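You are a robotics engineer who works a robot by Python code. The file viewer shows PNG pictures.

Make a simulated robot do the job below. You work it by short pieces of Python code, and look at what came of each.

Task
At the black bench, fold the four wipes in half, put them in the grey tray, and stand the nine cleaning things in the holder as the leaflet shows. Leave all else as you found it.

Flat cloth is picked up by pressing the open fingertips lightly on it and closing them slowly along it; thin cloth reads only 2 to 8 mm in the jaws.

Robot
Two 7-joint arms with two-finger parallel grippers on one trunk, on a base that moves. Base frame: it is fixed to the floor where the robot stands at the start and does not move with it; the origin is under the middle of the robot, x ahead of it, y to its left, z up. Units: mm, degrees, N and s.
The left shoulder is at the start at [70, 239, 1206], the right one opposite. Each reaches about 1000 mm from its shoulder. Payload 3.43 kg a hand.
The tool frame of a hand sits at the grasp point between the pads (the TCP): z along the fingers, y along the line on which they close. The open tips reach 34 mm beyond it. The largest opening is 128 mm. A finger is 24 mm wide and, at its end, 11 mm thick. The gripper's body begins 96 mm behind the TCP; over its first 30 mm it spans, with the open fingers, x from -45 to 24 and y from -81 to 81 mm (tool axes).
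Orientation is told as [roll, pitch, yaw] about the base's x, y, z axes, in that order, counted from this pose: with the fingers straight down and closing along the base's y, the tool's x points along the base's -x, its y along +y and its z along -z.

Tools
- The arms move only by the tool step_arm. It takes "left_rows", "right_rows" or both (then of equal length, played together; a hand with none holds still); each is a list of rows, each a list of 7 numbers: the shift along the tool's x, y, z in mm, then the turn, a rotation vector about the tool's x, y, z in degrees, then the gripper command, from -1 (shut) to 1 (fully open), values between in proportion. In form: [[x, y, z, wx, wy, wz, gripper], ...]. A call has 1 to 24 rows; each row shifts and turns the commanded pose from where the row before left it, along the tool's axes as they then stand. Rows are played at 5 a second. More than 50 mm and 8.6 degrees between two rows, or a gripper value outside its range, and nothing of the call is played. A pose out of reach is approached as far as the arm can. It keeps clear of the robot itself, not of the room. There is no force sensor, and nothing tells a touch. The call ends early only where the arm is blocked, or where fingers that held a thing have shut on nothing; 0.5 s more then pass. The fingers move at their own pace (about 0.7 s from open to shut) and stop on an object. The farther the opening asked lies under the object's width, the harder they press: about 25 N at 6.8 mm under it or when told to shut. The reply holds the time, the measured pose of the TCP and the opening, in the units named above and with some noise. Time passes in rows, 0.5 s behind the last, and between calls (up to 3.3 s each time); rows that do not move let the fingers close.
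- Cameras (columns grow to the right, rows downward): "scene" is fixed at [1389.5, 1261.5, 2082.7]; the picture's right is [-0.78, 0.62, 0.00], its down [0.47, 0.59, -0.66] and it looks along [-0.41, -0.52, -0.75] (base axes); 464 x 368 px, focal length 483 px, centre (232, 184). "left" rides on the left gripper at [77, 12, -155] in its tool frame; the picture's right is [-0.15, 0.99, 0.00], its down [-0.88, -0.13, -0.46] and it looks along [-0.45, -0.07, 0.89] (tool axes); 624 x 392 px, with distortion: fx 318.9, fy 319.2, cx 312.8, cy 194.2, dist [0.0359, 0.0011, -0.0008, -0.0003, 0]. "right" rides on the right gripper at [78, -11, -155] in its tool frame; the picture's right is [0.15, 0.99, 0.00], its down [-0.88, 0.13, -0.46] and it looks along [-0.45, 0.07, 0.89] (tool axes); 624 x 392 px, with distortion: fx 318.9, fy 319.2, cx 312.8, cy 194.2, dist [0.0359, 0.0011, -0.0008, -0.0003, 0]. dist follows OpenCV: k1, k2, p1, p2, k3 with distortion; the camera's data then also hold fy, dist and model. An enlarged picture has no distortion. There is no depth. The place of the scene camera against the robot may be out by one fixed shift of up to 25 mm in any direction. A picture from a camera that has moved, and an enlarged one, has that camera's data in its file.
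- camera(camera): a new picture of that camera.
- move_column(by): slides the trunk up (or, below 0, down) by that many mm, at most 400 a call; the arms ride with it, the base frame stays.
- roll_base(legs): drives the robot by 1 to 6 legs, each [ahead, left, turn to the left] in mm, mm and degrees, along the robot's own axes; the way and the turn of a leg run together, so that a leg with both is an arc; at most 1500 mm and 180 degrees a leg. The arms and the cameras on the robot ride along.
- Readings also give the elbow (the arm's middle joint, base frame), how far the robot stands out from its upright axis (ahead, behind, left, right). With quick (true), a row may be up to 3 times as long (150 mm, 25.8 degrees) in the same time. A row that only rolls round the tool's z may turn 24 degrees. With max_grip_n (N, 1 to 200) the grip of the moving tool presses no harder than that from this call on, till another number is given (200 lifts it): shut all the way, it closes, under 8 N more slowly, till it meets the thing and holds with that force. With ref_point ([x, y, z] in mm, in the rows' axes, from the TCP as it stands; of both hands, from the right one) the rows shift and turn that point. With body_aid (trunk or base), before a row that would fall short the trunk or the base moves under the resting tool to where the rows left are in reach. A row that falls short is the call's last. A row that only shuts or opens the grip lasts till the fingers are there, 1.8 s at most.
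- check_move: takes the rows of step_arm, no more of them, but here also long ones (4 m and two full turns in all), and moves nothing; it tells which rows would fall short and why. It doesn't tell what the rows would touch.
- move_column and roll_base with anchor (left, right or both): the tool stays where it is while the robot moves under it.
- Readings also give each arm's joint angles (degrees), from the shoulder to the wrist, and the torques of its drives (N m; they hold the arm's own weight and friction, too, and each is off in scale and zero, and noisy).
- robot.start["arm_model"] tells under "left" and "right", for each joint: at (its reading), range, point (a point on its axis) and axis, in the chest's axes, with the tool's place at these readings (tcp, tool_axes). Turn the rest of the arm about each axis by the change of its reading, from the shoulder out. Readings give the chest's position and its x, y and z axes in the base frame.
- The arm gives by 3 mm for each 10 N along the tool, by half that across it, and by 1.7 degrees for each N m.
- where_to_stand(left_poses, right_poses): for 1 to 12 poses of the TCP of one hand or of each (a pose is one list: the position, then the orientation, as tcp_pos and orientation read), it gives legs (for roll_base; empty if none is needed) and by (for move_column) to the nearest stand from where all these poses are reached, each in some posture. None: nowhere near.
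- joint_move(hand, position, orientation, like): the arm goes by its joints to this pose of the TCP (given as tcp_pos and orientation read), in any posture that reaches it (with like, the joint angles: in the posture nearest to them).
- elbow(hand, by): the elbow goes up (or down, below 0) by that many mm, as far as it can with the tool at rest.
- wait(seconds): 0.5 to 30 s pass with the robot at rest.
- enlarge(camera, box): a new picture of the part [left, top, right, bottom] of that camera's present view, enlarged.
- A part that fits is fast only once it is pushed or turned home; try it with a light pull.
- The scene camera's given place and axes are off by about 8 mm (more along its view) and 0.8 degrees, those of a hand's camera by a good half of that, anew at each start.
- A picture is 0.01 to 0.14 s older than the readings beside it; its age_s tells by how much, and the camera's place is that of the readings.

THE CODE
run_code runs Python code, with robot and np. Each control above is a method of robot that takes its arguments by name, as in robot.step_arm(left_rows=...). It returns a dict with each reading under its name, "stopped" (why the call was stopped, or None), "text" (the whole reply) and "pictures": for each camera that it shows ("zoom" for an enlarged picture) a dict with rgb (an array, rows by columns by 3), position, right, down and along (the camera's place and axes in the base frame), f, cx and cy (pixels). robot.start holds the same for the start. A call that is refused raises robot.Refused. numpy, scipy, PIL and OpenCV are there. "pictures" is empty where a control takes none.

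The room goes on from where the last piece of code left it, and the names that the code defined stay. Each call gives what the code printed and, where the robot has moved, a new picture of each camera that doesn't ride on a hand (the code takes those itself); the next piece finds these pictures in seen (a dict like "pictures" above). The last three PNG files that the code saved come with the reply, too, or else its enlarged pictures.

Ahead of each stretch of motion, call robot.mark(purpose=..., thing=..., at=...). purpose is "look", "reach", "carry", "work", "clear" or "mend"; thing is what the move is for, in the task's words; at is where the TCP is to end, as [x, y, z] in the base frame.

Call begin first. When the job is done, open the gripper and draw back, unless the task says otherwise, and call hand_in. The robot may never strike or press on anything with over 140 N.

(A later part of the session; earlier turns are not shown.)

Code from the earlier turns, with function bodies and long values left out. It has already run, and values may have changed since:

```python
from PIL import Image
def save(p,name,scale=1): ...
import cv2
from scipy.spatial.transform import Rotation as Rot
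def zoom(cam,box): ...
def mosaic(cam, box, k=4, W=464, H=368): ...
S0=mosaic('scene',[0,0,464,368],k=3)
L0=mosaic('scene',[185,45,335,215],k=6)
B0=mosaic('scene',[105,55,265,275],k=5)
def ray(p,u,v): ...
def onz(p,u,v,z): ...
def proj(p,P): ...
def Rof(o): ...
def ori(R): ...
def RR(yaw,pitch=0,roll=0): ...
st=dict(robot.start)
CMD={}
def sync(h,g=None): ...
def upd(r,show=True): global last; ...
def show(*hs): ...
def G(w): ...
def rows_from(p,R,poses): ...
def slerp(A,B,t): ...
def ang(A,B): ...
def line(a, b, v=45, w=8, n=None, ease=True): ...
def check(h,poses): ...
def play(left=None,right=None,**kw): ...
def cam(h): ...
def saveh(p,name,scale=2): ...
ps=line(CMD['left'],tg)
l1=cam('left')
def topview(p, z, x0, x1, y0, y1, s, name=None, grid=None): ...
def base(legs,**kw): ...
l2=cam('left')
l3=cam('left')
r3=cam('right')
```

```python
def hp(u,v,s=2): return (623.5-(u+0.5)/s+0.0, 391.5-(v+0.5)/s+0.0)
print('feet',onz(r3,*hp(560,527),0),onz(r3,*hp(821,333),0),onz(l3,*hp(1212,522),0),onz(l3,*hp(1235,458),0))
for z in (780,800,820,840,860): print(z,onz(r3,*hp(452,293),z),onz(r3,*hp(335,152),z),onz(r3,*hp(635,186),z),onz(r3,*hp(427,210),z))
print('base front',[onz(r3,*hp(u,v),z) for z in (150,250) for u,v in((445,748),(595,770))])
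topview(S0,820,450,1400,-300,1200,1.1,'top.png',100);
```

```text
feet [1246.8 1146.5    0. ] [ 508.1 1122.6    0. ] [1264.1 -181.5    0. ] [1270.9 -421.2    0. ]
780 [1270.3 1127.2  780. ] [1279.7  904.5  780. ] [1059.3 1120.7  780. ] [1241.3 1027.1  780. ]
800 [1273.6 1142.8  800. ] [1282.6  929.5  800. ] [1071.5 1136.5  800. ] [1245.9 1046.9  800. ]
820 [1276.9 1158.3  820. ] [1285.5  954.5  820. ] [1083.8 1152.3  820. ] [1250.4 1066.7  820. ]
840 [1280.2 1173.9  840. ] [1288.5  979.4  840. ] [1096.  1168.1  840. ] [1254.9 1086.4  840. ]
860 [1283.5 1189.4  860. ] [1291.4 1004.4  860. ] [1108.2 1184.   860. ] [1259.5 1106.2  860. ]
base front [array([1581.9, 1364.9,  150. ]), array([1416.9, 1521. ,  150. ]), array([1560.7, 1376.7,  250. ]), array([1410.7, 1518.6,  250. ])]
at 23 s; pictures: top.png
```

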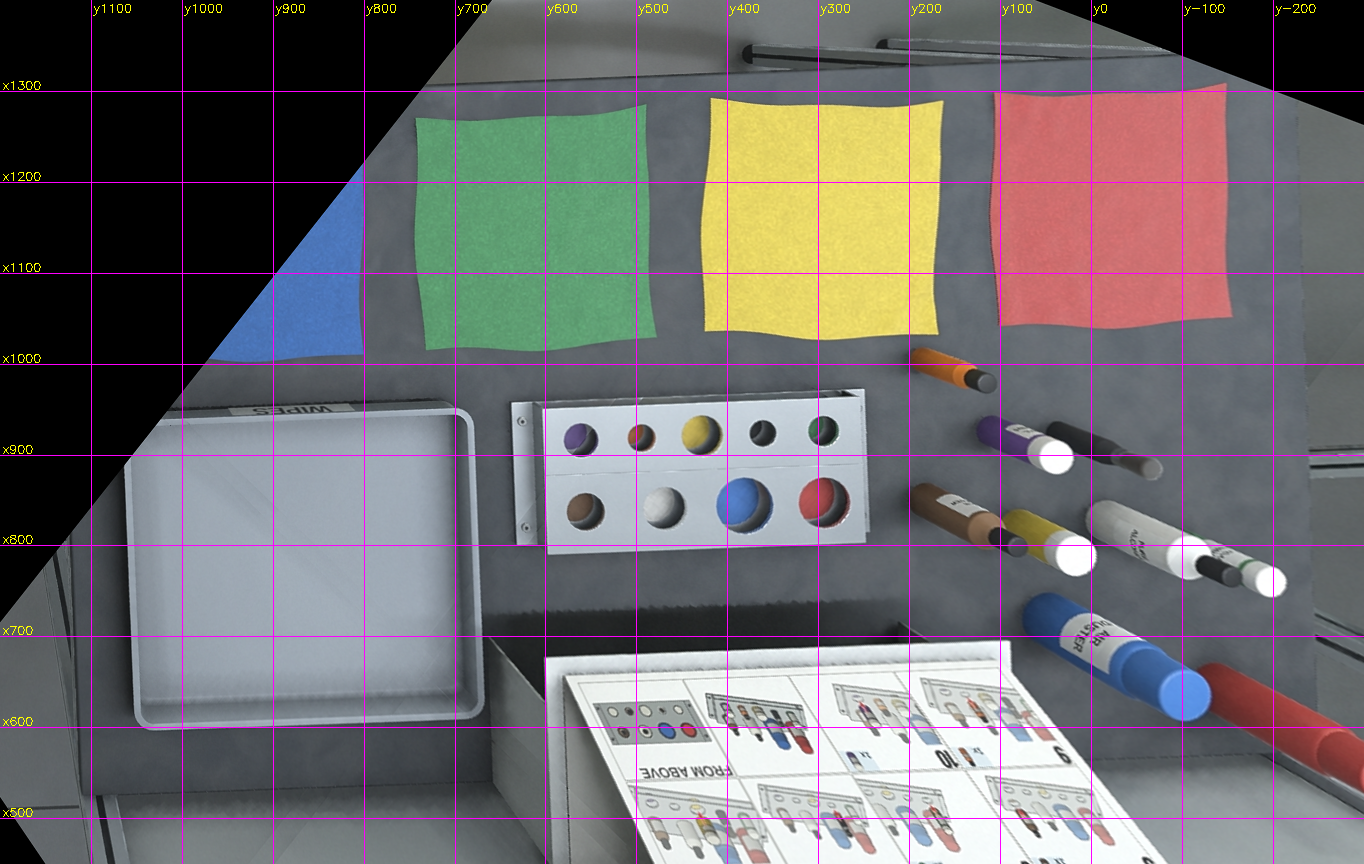

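```python
def leg_to(x,y,hd):
    x0,y0,h0=st['robot x, y, heading']; th=np.radians((hd-h0+180)%360-180); h=np.radians(h0)
    d=np.array([[np.cos(h),np.sin(h)],[-np.sin(h),np.cos(h)]])@np.array([x-x0,y-y0])
    if abs(th)<1e-6: return [float(d[0]),float(d[1]),0.]
    V=np.array([[np.sin(th),-(1-np.cos(th))],[1-np.cos(th),np.sin(th)]])/th
    v=np.linalg.solve(V,d); return [float(v[0]),float(v[1]),float(np.degrees(th))]
lg=leg_to(1610,790,-178.3); print(lg)
robot.mark(purpose='reach',thing='blue wipe',at=[1185,910,1097])
base([lg]); show()
l4=cam('left'); saveh(l4,'l.png'); r4=cam('right'); saveh(r4,'r.png')
```

```text
[428.7708206069645, 762.0498659870548, -44.0]
[1602.7, 795.6, -177.6] [510.0, 300.0, 530.0, 540.0] t 28.0
left t 28.0 [1239.3, 513.3, 1102.8] [0.0, -20.2, -80.6] w 128.0 q [150.4, 31.5, -139.7, 139.7, 118.5, -71.7, 172.7] elb [1344.0, 342.0, 1521.0]
right t 28.0 [1173.7, 911.9, 1097.1] [0.0, 0.2, -177.5] w 128.0 q [102.5, 36.2, -80.6, 130.8, -71.4, 95.9, -83.6] elb [1157.0, 1247.0, 1290.0]
at 28 s; pictures: scene, l.png, r.png
```

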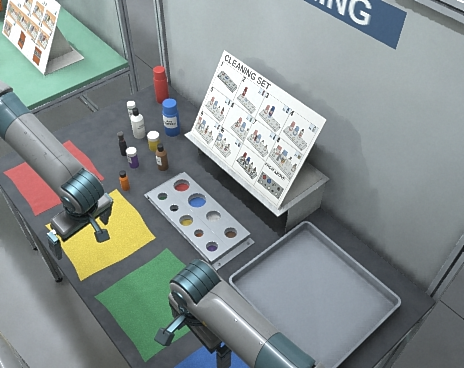

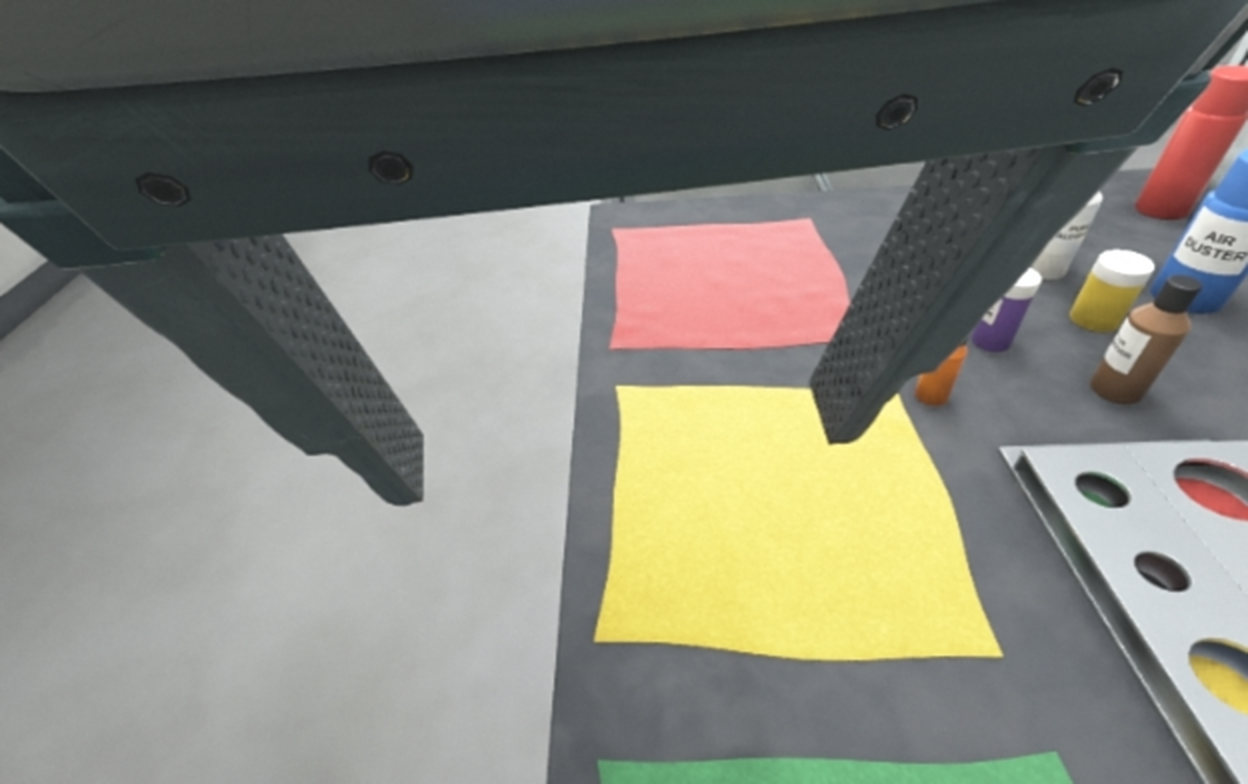

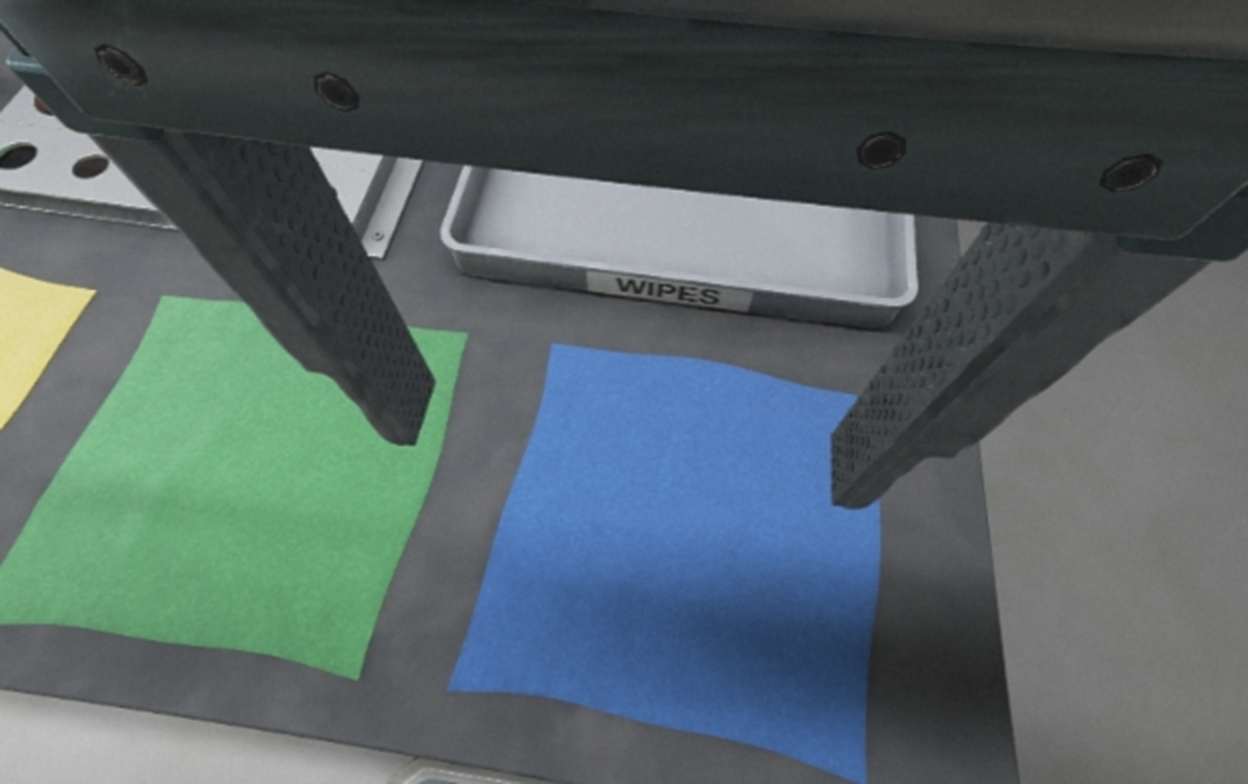

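```python
def hmos(h,k=2,box=None):
    # distortion-free enlarged mosaic of a hand camera, turned by 180 deg; with the tool pose
    W,H=624,392
    l_,t_,r_,b_=box or (0,0,W,H)
    b=cam(h); F=b['f']*k; CX=(b['cx']-l_)*k; CY=(b['cy']-t_)*k
    out=np.zeros((int((b_-t_)*k),int((r_-l_)*k),3),np.uint8)
    w=int(W/k); hh=int(H/k)
    nx=int(np.ceil((r_-l_-w)/(w-10)))+1 if r_-l_>w else 1; ny=int(np.ceil((b_-t_-hh)/(hh-10)))+1 if b_-t_>hh else 1
    for y in np.linspace(t_,max(t_,b_-hh),ny):
        for x in np.linspace(l_,max(l_,r_-w),nx):
            x=min(int(x),W-w); y=min(int(y),H-hh)
            z=zoom(h,[x,y,x+w,y+hh]); s=F/z['f']
            M=np.array([[s,0,CX-s*z['cx']],[0,s,CY-s*z['cy']]])
            im=cv2.warpAffine(np.asarray(z['rgb']).astype(np.uint8),M,out.shape[1::-1],flags=cv2.INTER_LINEAR)
            m=cv2.warpAffine(np.ones(z['rgb'].shape[:2],np.uint8)*255,M,out.shape[1::-1])>250
            out[m]=im[m]
    d=dict(rgb=out[::-1,::-1].copy(),f=F,cx=out.shape[1]-1-CX,cy=out.shape[0]-1-CY,position=np.array(z['position'],float),right=-np.array(z['right']),down=-np.array(z['down']),along=np.array(z['along']),hand=h,
           tcp=np.array(st[h+'_tcp_pos'],float),R=Rof(st[h+'_orientation']),base=list(st['robot x, y, heading']),w=st[h+'_gripper_width'])
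    return d
z=zoom('left',[0,0,312,196]); print({k:v for k,v in z.items() if k!='rgb'},z['rgb'].shape)
z=zoom('left',[312,196,624,392]); print({k:v for k,v in z.items() if k!='rgb'},z['rgb'].shape)
V={}
V['l4']=hmos('left'); V['r4']=hmos('right')
save(V['l4'],'l.png'); save(V['r4'],'r.png')
```

```text
{'position': array([1230.1,  639.9, 1222.1]), 'right': array([1. , 0. , 0.1]), 'down': array([-0. , -0.7,  0.7]), 'along': array([ 0.1, -0.7, -0.7]), 'f': 641.3, 'cx': 616.7, 'cy': 384.4, 'age_s': 0.025} (388, 624, 3)
{'position': array([1230.1,  639.9, 1222.1]), 'right': array([1. , 0. , 0.1]), 'down': array([-0. , -0.7,  0.7]), 'along': array([ 0.1, -0.7, -0.7]), 'f': 640.2, 'cx': 10.0, 'cy': -3.7, 'age_s': 0.025} (388, 624, 3)
at 28 s; pictures: l.png, r.png
```

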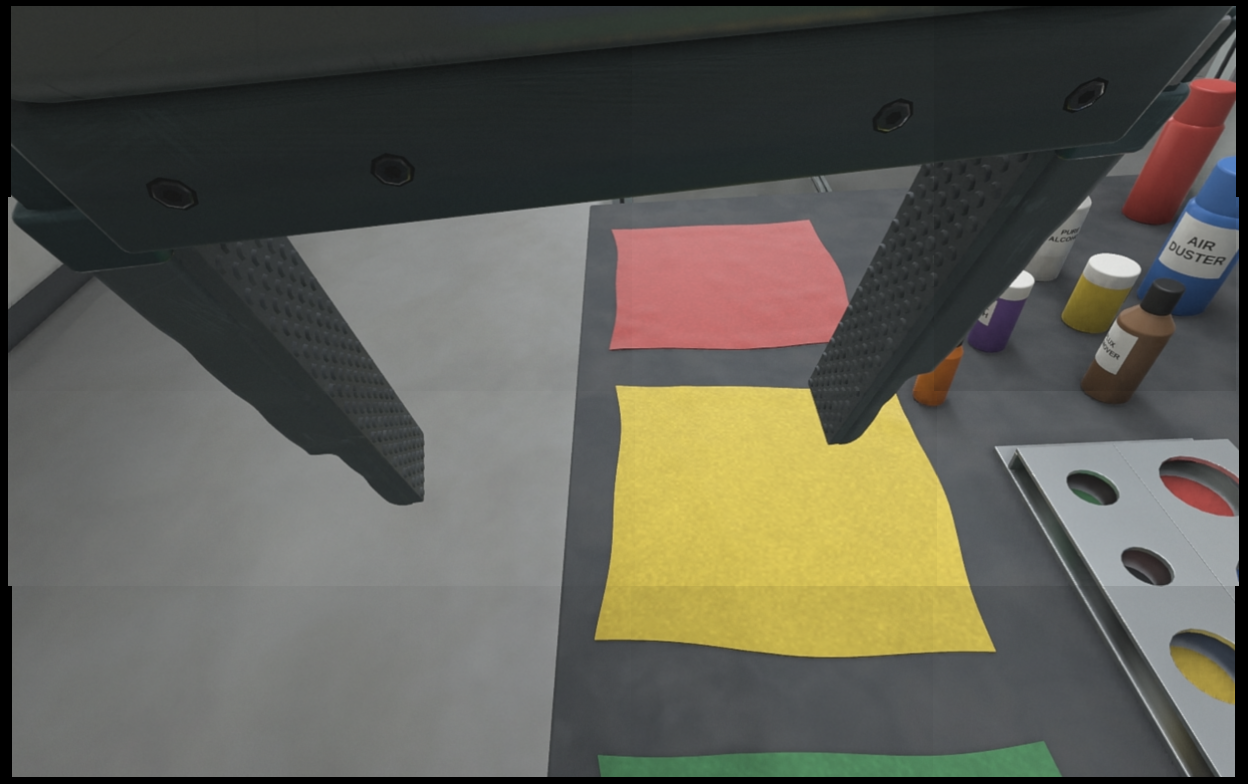

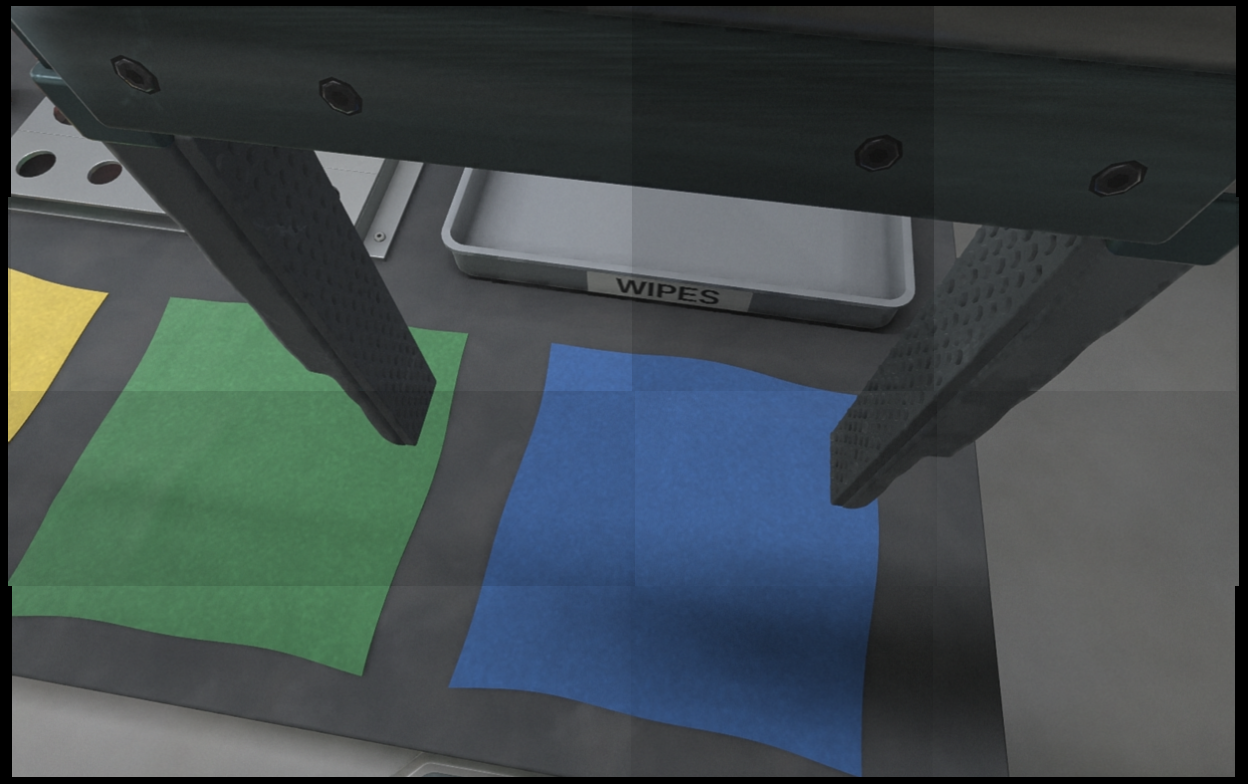

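```python
from scipy.optimize import least_squares
for k in ('l4','r4'): V[k]['cx']+=0.5; V[k]['cy']+=0.5
for d in (S0,L0,B0): d['cx']-=0.5; d['cy']-=0.5; d['hand']='scene'
_hmos=hmos
def hmos(h,k=2,box=None):
    d=_hmos(h,k,box); d['cx']+=0.5; d['cy']+=0.5; return d
_mosaic=mosaic
def smos(box=(0,0,464,368),k=3):
    d=_mosaic('scene',list(box),k); d['cx']-=0.5; d['cy']-=0.5; d['hand']='scene'; return d
V['S0']=S0; V['B0']=B0
CAL={'left':np.zeros(6),'right':np.zeros(6),'scene':np.zeros(6)}
BOFF={}
def bkey(p): return p.get('stand',0)
def cor(p,cal=None,boff=None):
    cal=cal or CAL; boff=BOFF if boff is None else boff
    c=cal[p['hand']]; q=dict(p)
    A=np.c_[p['right'],p['down'],p['along']]; U,_,Vt=np.linalg.svd(A); A=U@Vt
    pos=np.array(p['position'],float)+A@c[:3]
    A=A@Rot.from_rotvec(np.radians(c[3:])).as_matrix()
    if p['hand']!='scene' and bkey(p) in boff:
        b=boff[bkey(p)]; Rz=Rot.from_rotvec([0,0,np.radians(b[2])]).as_matrix(); o=np.array([*p['base'][:2],0])
        pos=Rz@(pos-o)+o+np.array([b[0],b[1],0]); A=Rz@A
    q.update(position=pos,right=A[:,0],down=A[:,1],along=A[:,2]); return q
OBS=[]
def obs(view,**pts):
    for n,uv in pts.items():
        OBS[:]=[o for o in OBS if not(o[0]==view and o[1]==n)]
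        OBS.append((view,n,np.array(uv,float)))
obs('S0',t_rnl=(10,517),t_rfl=(208,421),t_rfr=(313,537),t_rnr=(107,647),t_ynl=(136,677),t_yfl=(350,567),t_yfr=(467,714),t_ynr=(243,843),t_gnl=(284,890),t_gfl=(500,744),t_gfr=(659,912),t_gnr=(436,1086),t_bfl=(708,963))
obs('l4',t_rnl=(611,229),t_rfl=(809,220),t_rnr=(610,349),t_ynl=(615,386),t_ynr=(595,639),t_yfr=(996,651),t_gnl=(598,756),t_gfl=(1046,742))
obs('r4',t_yfr=(108,293),t_gfl=(170,297),t_gfr=(468,333),t_gnr=(362,676),t_bfl=(551,343),t_bnl=(449,687),t_bnr=(861,776))
PT={}; ZZ={'t':820.,'h':850.}
def BA(verbose=True,zprior=None):
    names=sorted({o[1] for o in OBS}); stands=sorted({bkey(V[o[0]]) for o in OBS if V[o[0]]['hand']!='scene'}-{0})
    zk=sorted({n.split('_')[0] for n in names}-{'p'})
    for n in names:
        if n not in PT:
            o=[o for o in OBS if o[1]==n][0]; PT[n]=onz(cor(V[o[0]]),*o[2],ZZ.get(n.split('_')[0],850))
    x0=np.r_[CAL['left'],CAL['right'],CAL['scene'],[ZZ.get(k,850) for k in zk],np.ravel([BOFF.get(s,np.zeros(3)) for s in stands]),np.ravel([PT[n] for n in names])]
    def un(x):
        cal={'left':x[:6],'right':x[6:12],'scene':x[12:18]}; i=18
        zz=dict(zip(zk,x[i:i+len(zk)])); i+=len(zk)
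        bo={s:x[i+3*j:i+3*j+3] for j,s in enumerate(stands)}; i+=3*len(stands)
        return cal,zz,bo,dict(zip(names,x[i:].reshape(-1,3)))
    views=sorted({o[0] for o in OBS}); OV={v:[o for o in OBS if o[0]==v] for v in views}
    def res(x,det=False):
        cal,zz,bo,P=un(x); r=[]; D={}
        for v in views:
            e=proj(cor(V[v],cal,bo),[P[o[1]] for o in OV[v]])-np.array([o[2] for o in OV[v]]); D[v]=e
            r.append(e.ravel()/(V[v]['f']/640*0.9 if V[v]['hand']!='scene' else 1.0*V[v]['f']/1449))
        if det: return D
        for h in ('left','right'): r+= [cal[h][:3]/3,cal[h][3:]/0.4]
        r+=[cal['scene'][:3]/15,cal['scene'][3:]/0.7]
        for s in stands: r.append(bo[s]/np.array([3,3,0.3]))
        r.append([(P[n][2]-zz[n.split('_')[0]])/0.3 for n in names if n.split('_')[0]!='p'])
        for k,(m,s) in (zprior or {}).items(): r.append([(zz[k]-m)/s])
        return np.concatenate(r)
    s=least_squares(res,x0,loss='soft_l1',f_scale=2.0)
    cal,zz,bo,P=un(s.x); CAL.update(cal); ZZ.update(zz); BOFF.update(bo); PT.update(P)
    C=np.linalg.pinv(s.jac.T@s.jac); sd=np.sqrt(np.diag(C))
    if verbose:
        with np.printoptions(precision=2):
            print('cal',CAL); print('z',{k:round(v,1) for k,v in zz.items()},'sd',sd[18:18+len(zk)],'boff',bo)
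        for v,e in res(s.x,True).items(): print(v,'rms %.2f'%np.sqrt((e**2).mean()),'worst',OV[v][np.argmax((e**2).sum(1))][1],np.sqrt((e**2).sum(1)).max().round(1))
BA()
for n in PT: print(n,PT[n])
```

```text
cal {'left': array([-0.29,  0.08, -0.57,  0.2 , -0.24, -0.02]), 'right': array([-0.57, -0.29,  0.63, -0.09,  0.01,  0.02]), 'scene': array([-0.42,  3.22, -5.61, -0.12,  0.98, -0.04])}
z {'t': np.float64(818.3)} sd [5.76] boff {}
S0 rms 0.25 worst t_bfl 0.6
l4 rms 0.19 worst t_yfr 0.4
r4 rms 0.24 worst t_yfr 0.5
t_bfl [998.4 821.6 818.3]
t_bnl [1252.9  818.1  818.3]
t_bnr [1253.3 1069.9  818.3]
t_gfl [1014.   501.2  818.3]
t_gfr [1002.   753.4  818.3]
t_gnl [1269.5  511.1  818.3]
t_gnr [1256.9  762.6  818.3]
t_rfl [1031.2 -123.4  818.3]
t_rfr [1024.4  128.4  818.3]
t_rnl [1286.7 -118.2  818.3]
t_rnr [1278.2  132.1  818.3]
t_yfl [1013.9  195.   818.3]
t_yfr [1020.4  448.1  818.3]
t_ynl [1271.   188.9  818.3]
t_ynr [1275.6  440.3  818.3]
at 28 s; pictures: none, as the robot has not moved
```

```python
def P_(p,R,g): return (np.array(p,float),R,float(g))
def mix(a,b,t): return (a[0]+t*(b[0]-a[0]),slerp(a[1],b[1],t),a[2]+t*(b[2]-a[2]))
def flow(W,v=45,w=8,blend=30,acc=0.45,start=None):
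    """W: {hand:[pose,...]} same count; v,w,blend scalar or per segment/corner. returns {hand:[poses]}"""
    H=list(W); W={h:[tuple((start or CMD)[h])]+list(W[h]) for h in H}; N=len(W[H[0]])-1
    v=np.broadcast_to(v,N).astype(float); w=np.broadcast_to(w,N).astype(float); bl=np.broadcast_to(blend,max(N-1,1)).astype(float)
    Ls=[max(max(np.linalg.norm(W[h][i+1][0]-W[h][i][0]),ang(W[h][i][1],W[h][i+1][1])*3) for h in H)+1e-6 for i in range(N)]
    f0=[0]+[min(0.5,bl[i-1]/Ls[i]) for i in range(1,N)]; f1=[min(0.5,bl[i]/Ls[i]) for i in range(N-1)]+[0]
    D={h:[] for h in H}; sv=[];sw=[]
    for i in range(N):
        for t in np.linspace(f0[i],1-f1[i],24,endpoint=(i==N-1)):
            for h in H: D[h].append(mix(W[h][i],W[h][i+1],t))
            sv.append(v[i]); sw.append(w[i])
        if i<N-1:
            for t in np.linspace(0,1,16,endpoint=False):
                for h in H:
                    a=mix(W[h][i],W[h][i+1],1-f1[i]); c=mix(W[h][i+1],W[h][i+2],f0[i+1]); b=W[h][i+1]
                    D[h].append(mix(mix(a,b,t),mix(b,c,t),t))
                sv.append(v[i]+(v[i+1]-v[i])*t); sw.append(w[i]+(w[i+1]-w[i])*t)
    M=len(sv)
    dt=np.array([max(max(np.linalg.norm(D[h][j+1][0]-D[h][j][0])/sv[j],ang(D[h][j][1],D[h][j+1][1])/sw[j],abs(D[h][j+1][2]-D[h][j][2])/0.5) for h in H) for j in range(M-1)])+1e-9
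    T=np.r_[0,np.cumsum(dt)]; tot=T[-1]
    n=1
    while True:
        s=np.minimum(1,np.minimum(np.arange(1,n+1),np.arange(n,0,-1))*acc)
        if s.sum()>=tot or n>200: break
        n+=1
    ts=np.cumsum(s)/s.sum()*tot; out={h:[] for h in H}
    for t in ts:
        j=min(M-2,np.searchsorted(T,t-1e-12)-1); j=max(j,0); u=np.clip((t-T[j])/dt[j],0,1)
        for h in H: out[h].append(mix(D[h][j],D[h][j+1],u))
    for h in H: out[h][-1]=W[h][-1]
    return out
def chk(F):
    n=len(next(iter(F.values()))); step=int(np.ceil(n/24))
    idx=list(range(n-1,-1,-step))[::-1]
    return n,robot.check_move(**{h+'_rows':rows_from(CMD[h][0],CMD[h][1],[F[h][i] for i in idx]) for h in F})['text']
def Ry(a): return Rot.from_euler('y',a,degrees=True).as_matrix()
def Rz(a): return Rot.from_euler('z',a,degrees=True).as_matrix()
def pair(c,az,half,tilt,wd):
    # both hands on a fold line through c (tip point); az = turn of the line; tilt = fingers point away from robot
    out={}
    for h,s,yaw in (('left',-1,90),('right',1,-90)):
        R=Rz(az)@Ry(tilt)@RR(yaw)
        out[h]=P_(np.array(c,float)+Rz(az)@np.array([0,s*half,0])-34*R[:,2],R,G(wd))
    return out
def pairs(lst): return {h:[p[h] for p in lst] for h in ('left','right')}
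hv=pair([1126,945,885],0,100,0,50)
midL=P_([1180,660,1040],RR(-175,-8),0.4); midR=mix(tuple(CMD['right']),hv['right'],0.5)
F=flow({'left':[midL,hv['left']],'right':[midR,hv['right']]},w=8.4,blend=200)
print(chk(F))
T1=[hv,pair([1126,945,818],0,100,0,50),pair([1126,945,1000],0,100,0,0),pair([900,890,1000],0,100,20,0),pair([630,890,940],0,100,30,0),pair([740,890,830],0,100,35,0)]
print(chk({'left':[midL]+pairs(T1)['left'],'right':[midR]+pairs(T1)['right']}))
```

```text
(24, 'right hand would fall short: row 20, 21, 22, 23, 24 (row 20: joint 7 at its end (1 is at the shoulder); short by 9.0 mm and 4.0 degrees; another posture of the arm reaches the last pose; with body_aid the robot looks for a place from which the rows are in reach)')
(7, 'left hand would fall short: row 6, 7 (row 6: the arm is stretched; short by 53.0 mm and 2.0 degrees; another posture of the arm reaches the last pose; with body_aid the robot looks for a place from which the rows are in reach)\nright hand would fall short: row 2, 3, 4, 5, 6, 7 (row 2: joint 7 at its end (1 is at the shoulder); short by 44.0 mm and 17.0 degrees; another posture of the arm reaches the last pose; with body_aid the robot looks for a place from which the rows are in reach)')
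at 28 s; pictures: scene
```

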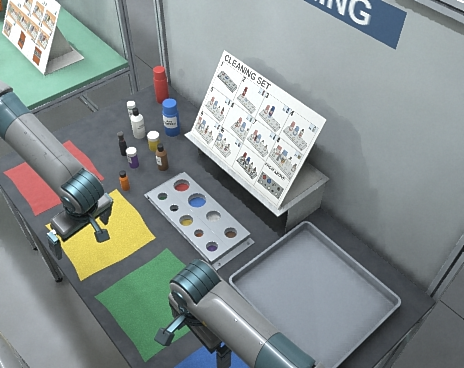

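```python
def pair(c,az,half,tilt,wd):
    out={}
    for h,s,yaw in (('left',-1,90),('right',1,90)):
        R=Rz(az)@Ry(tilt)@RR(yaw)
        out[h]=P_(np.array(c,float)+Rz(az)@np.array([0,s*half,0])-34*R[:,2],R,G(wd))
    return out
hv=pair([1126,945,885],0,101,0,50)
midR=mix(tuple(CMD['right']),hv['right'],0.5); midR=(midR[0]+[0,20,0],midR[1],midR[2])
F=flow({'left':[midL,hv['left']],'right':[midR,hv['right']]},w=8.4,blend=200)
print(chk(F))
T1=[hv,pair([1126,945,818],0,101,0,50),pair([1126,945,1000],0,101,0,0),pair([900,890,1000],0,101,20,0),pair([690,890,930],0,101,38,0),pair([841,890,830],0,101,33,0)]
print(chk({'left':[midL]+pairs(T1)['left'],'right':[midR]+pairs(T1)['right']}))
T2=T1+[pair([950,800,1000],0,101,10,0),pair([1135,632,900],0,101,0,0),pair([1135,632,818],0,101,0,0),pair([1135,632,1000],0,101,0,0),pair([690,890,930],0,101,38,0)]
print(chk({'left':[midL]+pairs(T2)['left'],'right':[midR]+pairs(T2)['right']}))
# forward kinematics from the arm model
AM=robot.start['arm_model']
def fk(h,q):
    m=AM[h]; T=np.eye(4); pts=[]; axs=[]
    for i in range(7):
        a=np.array(m['axis'][i]); a=a/np.linalg.norm(a); p=np.array(m['point'][i])
        pts.append(T[:3,:3]@p+T[:3,3]); axs.append(T[:3,:3]@a)
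        Rm=Rot.from_rotvec(a*np.radians(q[i]-m['at'][i])).as_matrix(); M=np.eye(4); M[:3,:3]=Rm; M[:3,3]=p-Rm@p; T=T@M
    return T[:3,:3]@np.array(m['tcp'])+T[:3,3],T[:3,:3]@np.array(m['tool_axes']).T,np.array(pts),np.array(axs)
for h in('left','right'):
    p,R,pts,axs=fk(h,st[h+'_joint angles']); C=np.array(st['chest axes']).T
    print(C@p+st['chest position'],ori(C@R),np.linalg.norm(pts[3]-pts[1]),np.linalg.norm(pts[5]-pts[3]),np.linalg.norm(p-pts[5]))
```

```text
(24, 'every row is in reach')
(7, 'every row is in reach')
(12, 'every row is in reach')
[1243.1  514.1 1104.7] [ -0.3 -20.2 -80.5] 429.6462232578796 338.16420459663715 236.00767060176508
[1177.4  912.2 1099.1] [  -0.    -0.1 -177.5] 429.64172131423766 338.14485151362146 236.00423725038735
at 28 s; pictures: scene
```

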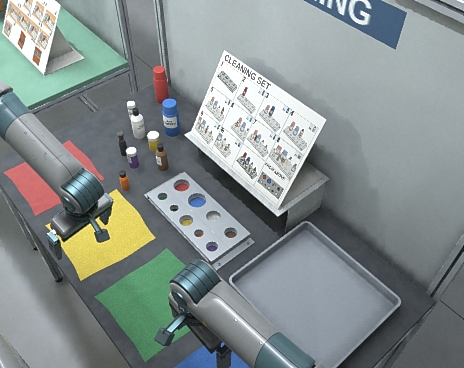

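```python
robot.mark(purpose='reach',thing='blue wipe',at=[1126,844,919])
play(**F); show()
V['l5']=hmos('left'); V['r5']=hmos('right')
save(V['l5'],'l.png'); save(V['r5'],'r.png')
print(st['chest position'],st['left_joint torques'],st['right_joint torques'])
```

```text
left t 34.4 [1126.3, 844.1, 919.4] [0.1, -0.1, 89.8] w 49.0 q [105.8, 3.7, -115.5, 109.1, 97.8, -62.1, 7.3] elb [1126.0, 541.0, 1311.0]
right t 34.4 [1127.2, 1046.3, 920.4] [0.2, -0.2, 90.0] w 51.5 q [86.4, 56.4, -94.4, 130.0, -96.7, 85.8, -13.6] elb [1243.0, 1362.0, 1188.0]
[1596.8, 801.0, 1206.6] [25.0, 4.32, 7.75, -0.03, 0.22, 0.05, -0.15] [18.69, -0.39, 8.06, 0.42, -0.01, 0.15, -0.07]
at 34 s; pictures: scene, l.png, r.png
```

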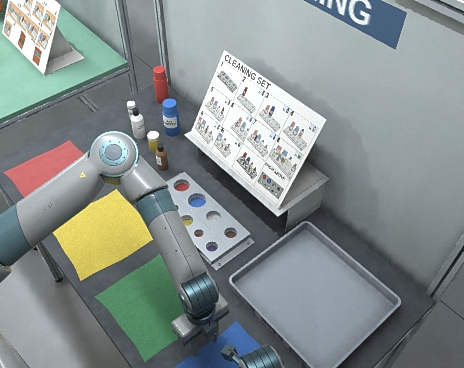

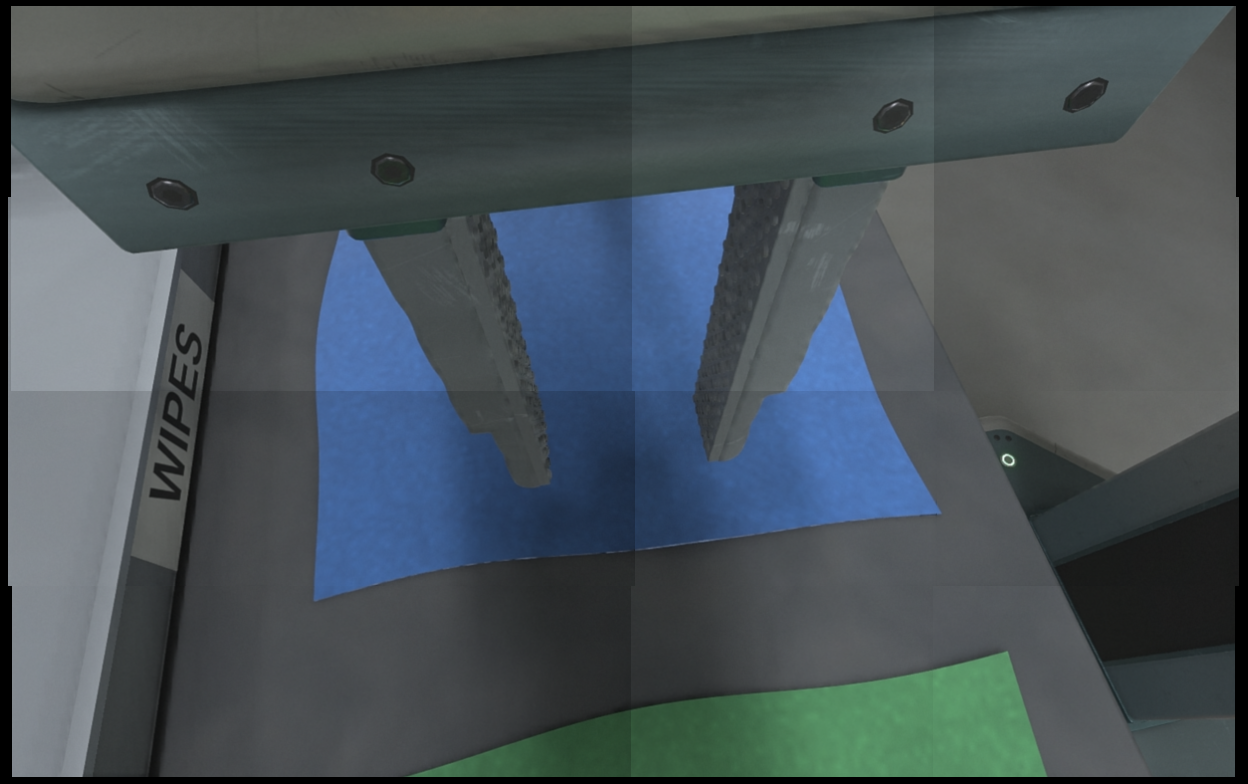

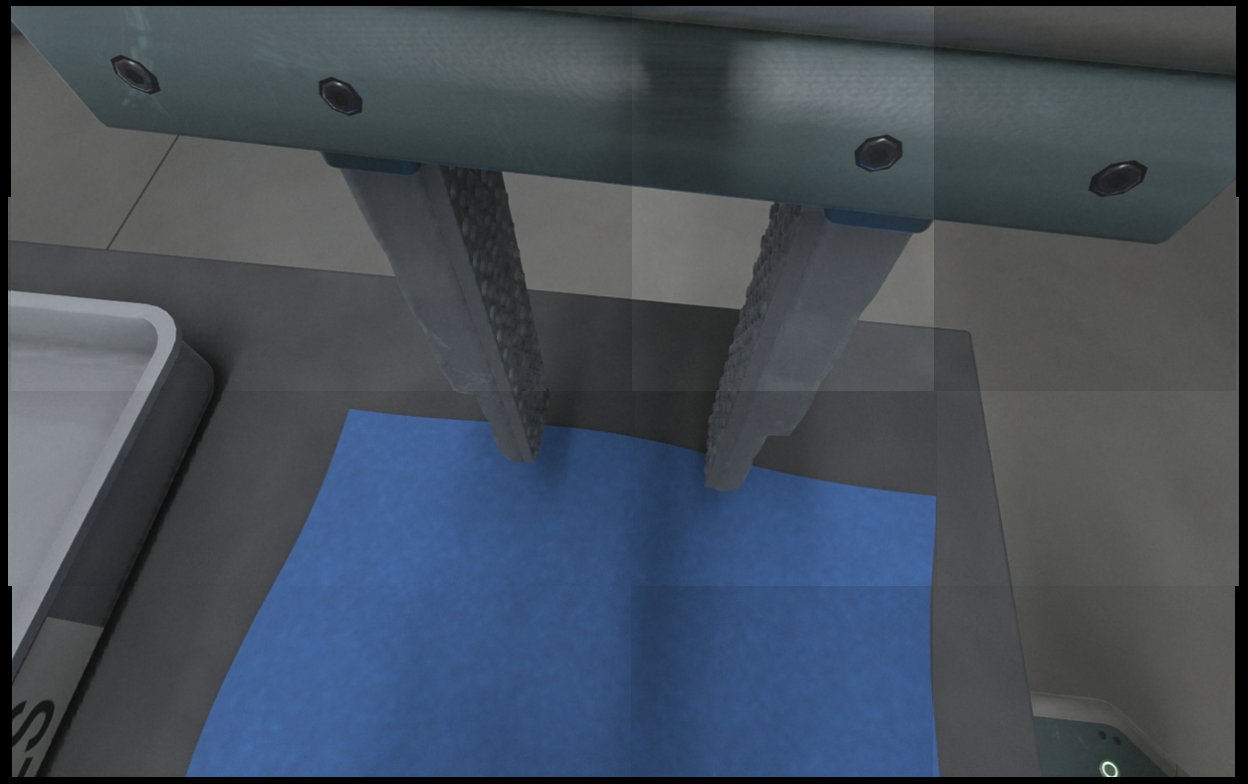

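```python
obs('l5',t_bfl=(314,602),t_bnl=(941,514),t_gnr=(1008,651),p_labl=(177,571),p_labr=(214,303))
obs('r5',t_bfr=(349,409),t_bnr=(936,496),p_labr=(103,628),t_corner=(970,331))
obs('r4',p_labl=(586,290),p_labr=(750,311))
BA()
for n in PT: print(n,PT[n])
for k in ('l4','r4'):
    p=cor(V[k]); print(k,proj(p,[p['tcp']+p['R']@np.array([x,y,34]) for x in(-12,12) for y in (-64,64)]))
print('left',(424,434),(424,500),(809,383),(829,444),'right',(436,381),(416,445),(831,433),(831,502))
a=topview(cor(V['l5']),ZZ['t'],950,1300,750,1130,0.6,grid=50); b=topview(cor(V['r5']),ZZ['t'],950,1300,750,1130,0.6,grid=50)
Image.fromarray(np.hstack([a,b])).save('top.png')
```

```text
cal {'left': array([-0.03,  1.23, -4.99,  0.23, -0.31,  0.1 ]), 'right': array([ 0.54,  1.57,  0.61,  0.13, -0.09,  0.05]), 'scene': array([ 0.29,  6.74,  2.42, -0.09,  0.93,  0.02])}
z {'t': np.float64(824.9)} sd [2.9] boff {}
S0 rms 0.36 worst t_gnr 1.2
l4 rms 0.20 worst t_yfr 0.4
l5 rms 0.27 worst t_gnr 0.6
r4 rms 0.54 worst p_labr 1.6
r5 rms 0.31 worst t_bnr 0.8
t_bfl [1001.7  823.3  824.9]
t_bnl [1252.7  819.8  824.9]
t_bnr [1253.1 1068.2  825. ]
t_gfl [1017.1  506.9  825. ]
t_gfr [1005.4  756.2  824.9]
t_gnl [1269.5  516.3  824.9]
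t_gnr [1257.1  766.   825. ]
t_rfl [1033.6 -111.2  824.9]
t_rfr [1027.   137.9  824.9]
t_rnl [1286.3 -106.7  824.9]
t_rnr [1278.   141.2  824.9]
t_yfl [1016.7  203.8  824.9]
t_yfr [1023.4  454.4  824.9]
t_ynl [1270.9  197.5  824.9]
t_ynr [1275.5  446.3  824.9]
p_labl [952.7 840.9 833.2]
p_labr [945.5 971.9 828.2]
t_bfr [1002.7 1072.3  824.9]
t_corner [1275.2 1152.5  824.9]
l4 [[804.5 387.1]
 [428.5 438.7]
 [825.  451.3]
 [429.2 508.3]]
r4 [[821.2 436.5]
 [435.3 386.1]
 [821.  508.1]
 [414.4 452. ]]
left (424, 434) (424, 500) (809, 383) (829, 444) right (436, 381) (416, 445) (831, 433) (831, 502)
at 34 s; pictures: top.png
```

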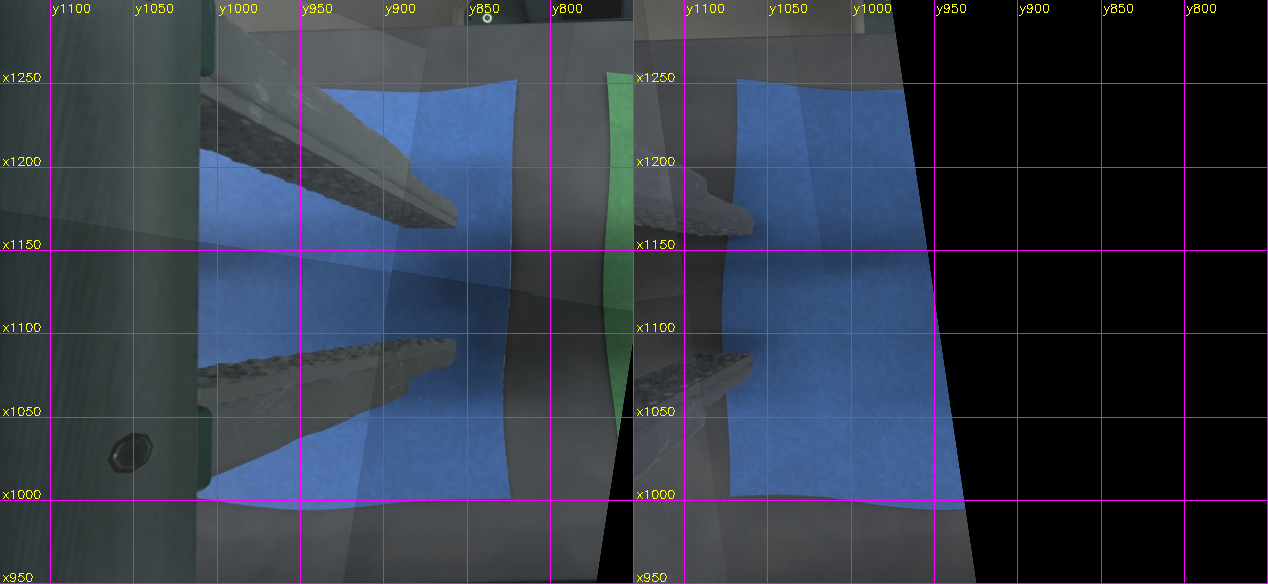

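```python
TOOLOBS={'l4':dict(tip=[(424,434),(424,501),(809,383),(829,444)],scr=[(172,194),(392,170),(893,115),(1085,95)]),
         'r4':dict(tip=[(436,381),(416,445),(831,433),(831,502)],scr=[(135,75),(340,96),(878,153),(1118,178)])}
TP=np.array([11.5,64,34, 24,-110,52,25.])
def BA(verbose=True,zprior=None):
    global TP
    names=sorted({o[1] for o in OBS}); stands=sorted({bkey(V[o[0]]) for o in OBS if V[o[0]]['hand']!='scene'}-{0})
    zk=sorted({n.split('_')[0] for n in names}-{'p'})
    for n in names:
        if n not in PT:
            o=[o for o in OBS if o[1]==n][0]; PT[n]=onz(cor(V[o[0]]),*o[2],ZZ.get(n.split('_')[0],850))
    x0=np.r_[CAL['left'],CAL['right'],CAL['scene'],[ZZ.get(k,850) for k in zk],TP,np.ravel([BOFF.get(s,np.zeros(3)) for s in stands]),np.ravel([PT[n] for n in names])]
    def un(x):
        cal={'left':x[:6],'right':x[6:12],'scene':x[12:18]}; i=18
        zz=dict(zip(zk,x[i:i+len(zk)])); i+=len(zk); tp=x[i:i+7]; i+=7
        bo={s:x[i+3*j:i+3*j+3] for j,s in enumerate(stands)}; i+=3*len(stands)
        return cal,zz,bo,tp,dict(zip(names,x[i:].reshape(-1,3)))
    views=sorted({o[0] for o in OBS}); OV={v:[o for o in OBS if o[0]==v] for v in views}
    def res(x,det=False):
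        cal,zz,bo,tp,P=un(x); r=[]; D={}
        for v in views:
            e=proj(cor(V[v],cal,bo),[P[o[1]] for o in OV[v]])-np.array([o[2] for o in OV[v]]); D[v]=e
            r.append(e.ravel()/(V[v]['f']/640*0.9 if V[v]['hand']!='scene' else 1.0*V[v]['f']/1449))
        for v,o in TOOLOBS.items():
            p=cor(V[v],cal,{}); a,b,c,xs,zs,y1,y2=tp
            L=np.array([[-a,b,c],[a,b,c],[-a,-b,c],[a,-b,c],[xs,y1,zs],[xs,y2,zs],[xs,-y2,zs],[xs,-y1,zs]])
            e=proj(p,p['tcp']+L@p['R'].T)-np.array(o['tip']+o['scr']); r.append((e/np.array([1.5]*4+[3.]*4)[:,None]).ravel()); D['tool'+v]=e
        if det: return D
        r.append((tp[:4]-[11.5,64,34,24])/[0.7,0.7,0.7,1.5])
        for h in ('left','right'): r+= [cal[h][:3]/3,cal[h][3:]/0.4]
        r+=[cal['scene'][:3]/15,cal['scene'][3:]/0.7]
        for s in stands: r.append(bo[s]/np.array([3,3,0.3]))
        r.append([(P[n][2]-zz[n.split('_')[0]])/0.3 for n in names if n.split('_')[0]!='p'])
        for k,(m,s) in (zprior or {}).items(): r.append([(zz[k]-m)/s])
        return np.concatenate(r)
    s=least_squares(res,x0,loss='soft_l1',f_scale=2.0)
    cal,zz,bo,TP,P=un(s.x); CAL.update(cal); ZZ.update(zz); BOFF.update(bo); PT.update(P)
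    C=np.linalg.pinv(s.jac.T@s.jac); sd=np.sqrt(np.diag(C))
    if verbose:
        with np.printoptions(precision=2):
            print('cal',CAL); print('z',{k:round(float(v),1) for k,v in zz.items()},'sd',sd[18:18+len(zk)],'boff',bo,'tp',TP)
        for v,e in res(s.x,True).items(): print(v,'rms %.2f'%np.sqrt((e**2).mean()),'worst',OV[v][np.argmax((e**2).sum(1))][1] if v in OV else '',np.sqrt((e**2).sum(1)).max().round(1))
BA()
for n in PT: print(n,PT[n])
```

```text
cal {'left': array([ 0.93,  3.55, -2.96,  0.29, -0.53,  0.06]), 'right': array([-1.93,  3.63,  2.28,  0.26,  0.12, -0.12]), 'scene': array([ 2.8 ,  8.02,  3.62, -0.08,  0.79, -0.07])}
z {'t': 821.2} sd [1.22] boff {} tp [  11.49   64.73   33.77   23.13 -104.55   53.49   29.36]
S0 rms 0.34 worst t_bfl 1.1
l4 rms 0.22 worst t_yfr 0.5
l5 rms 0.27 worst t_gnr 0.7
r4 rms 0.63 worst p_labr 1.9
r5 rms 0.33 worst t_bnr 0.8
tooll4 rms 0.72 worst  1.5
toolr4 rms 0.51 worst  1.1
t_bfl [1001.   822.4  821.2]
t_bnl [1252.9  819.3  821.1]
t_bnr [1252.9 1068.6  821.2]
t_gfl [1017.4  505.7  821.2]
t_gfr [1004.9  755.1  821.2]
t_gnl [1270.   515.7  821.2]
t_gnr [1257.4  765.5  821.3]
t_rfl [1035.5 -114.2  821.2]
t_rfr [1028.3  135.6  821.2]
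t_rnl [1288.8 -109.4  821.2]
t_rnr [1279.7  139.4  821.2]
t_yfl [1017.8  201.7  821.2]
t_yfr [1023.8  453.2  821.1]
t_ynl [1272.5  195.9  821.2]
t_ynr [1276.3  445.5  821.2]
p_labl [952.1 839.9 830.1]
p_labr [944.7 971.  825.6]
t_bfr [1000.8 1071.9  821.2]
t_corner [1275.1 1153.8  821.2]
at 34 s; pictures: none, as the robot has not moved
```

```python
r=robot.camera(camera='left'); print([k for k in r], r['text'][:300])
for h in('left','right'): sync(h)
dn=pair([1125.5,950,819.5],0,102,0,50)
F=flow(pairs([pair([1125.5,950,835],0,102,0,50),dn]),v=[25,7],blend=8)
print(len(F['left']))
robot.mark(purpose='reach',thing='blue wipe',at=dn['left'][0].tolist())
play(**F); show(); print(dn['left'][0],dn['right'][0])
print(st['left_joint torques'],st['right_joint torques'])
def both(name='lr.png',k=1.5):
    a=np.vstack([np.asarray(cam(h)['rgb'])[::-1,::-1] for h in('left','right')]).astype(np.uint8)
    Image.fromarray(a).resize((int(624*k),int(784*k)),Image.LANCZOS).save(name)
both()
```

```text
['stopped', 'text', 'taken', 'pictures'] taken
6
left t 36.2 [1125.8, 847.6, 856.1] [0.1, 0.3, 90.2] w 49.0 q [100.4, 1.2, -120.0, 106.1, 92.3, -59.0, 9.2] elb [1117.0, 558.0, 1267.0]
right t 36.2 [1125.3, 1051.6, 855.5] [-0.1, 0.3, 90.1] w 49.3 q [79.4, 56.3, -96.9, 126.8, -104.3, 80.8, -15.6] elb [1247.0, 1362.0, 1154.0]
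[1125.5  848.   853.5] [1125.5 1052.   853.5]
[22.63, 1.46, 6.11, 0.92, -0.06, 0.49, -0.08] [17.24, 1.48, 6.47, 0.68, -0.07, 0.03, -0.14]
at 36 s; pictures: scene, lr.png
```

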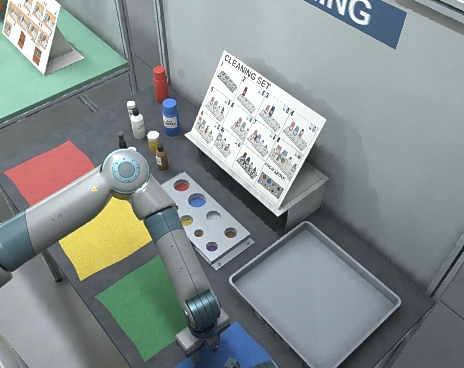

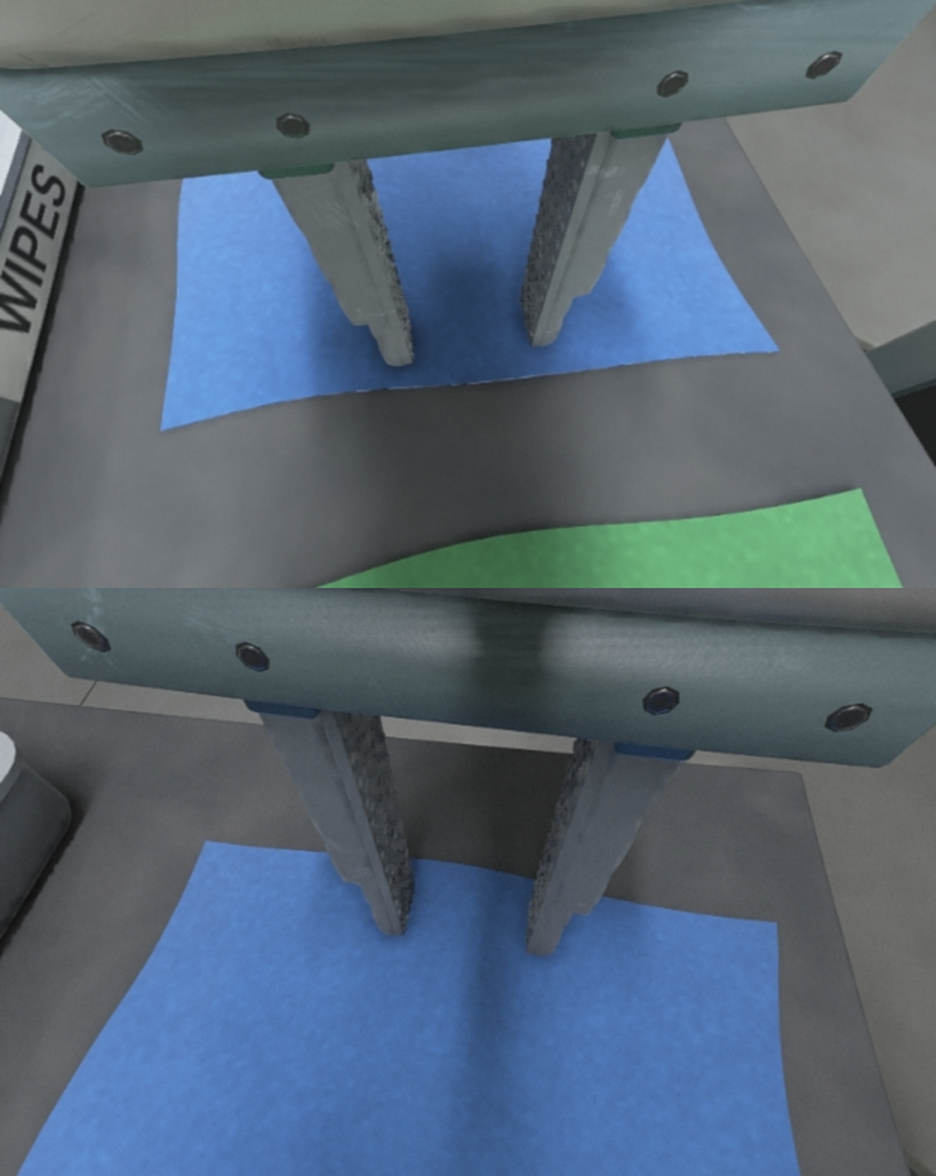

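```python
robot.mark(purpose='work',thing='blue wipe',at=dn['left'][0].tolist())
ws=[44,38,32,26,20,14,7,0,0]
play(**{h:[(CMD[h][0],CMD[h][1],G(w_)) for w_ in ws] for h in CMD}); show()
print(st['left_joint torques'],st['right_joint torques'])
both()
```

```text
left t 43.8 [1126.0, 848.3, 856.1] [-0.1, 0.4, 90.1] w 5.9 q [100.3, 1.2, -119.9, 105.9, 92.6, -59.2, 8.9] elb [1117.0, 558.0, 1267.0]
right t 43.8 [1124.9, 1051.2, 855.6] [0.1, 0.2, 90.0] w 5.1 q [79.4, 56.2, -96.9, 126.9, -104.5, 81.0, -15.3] elb [1247.0, 1362.0, 1154.0]
[23.36, 2.23, 5.48, 1.65, -0.12, 0.09, -0.06] [16.43, 1.82, 6.11, 1.52, 0.31, 0.02, -0.04]
at 44 s; pictures: scene, lr.png
```

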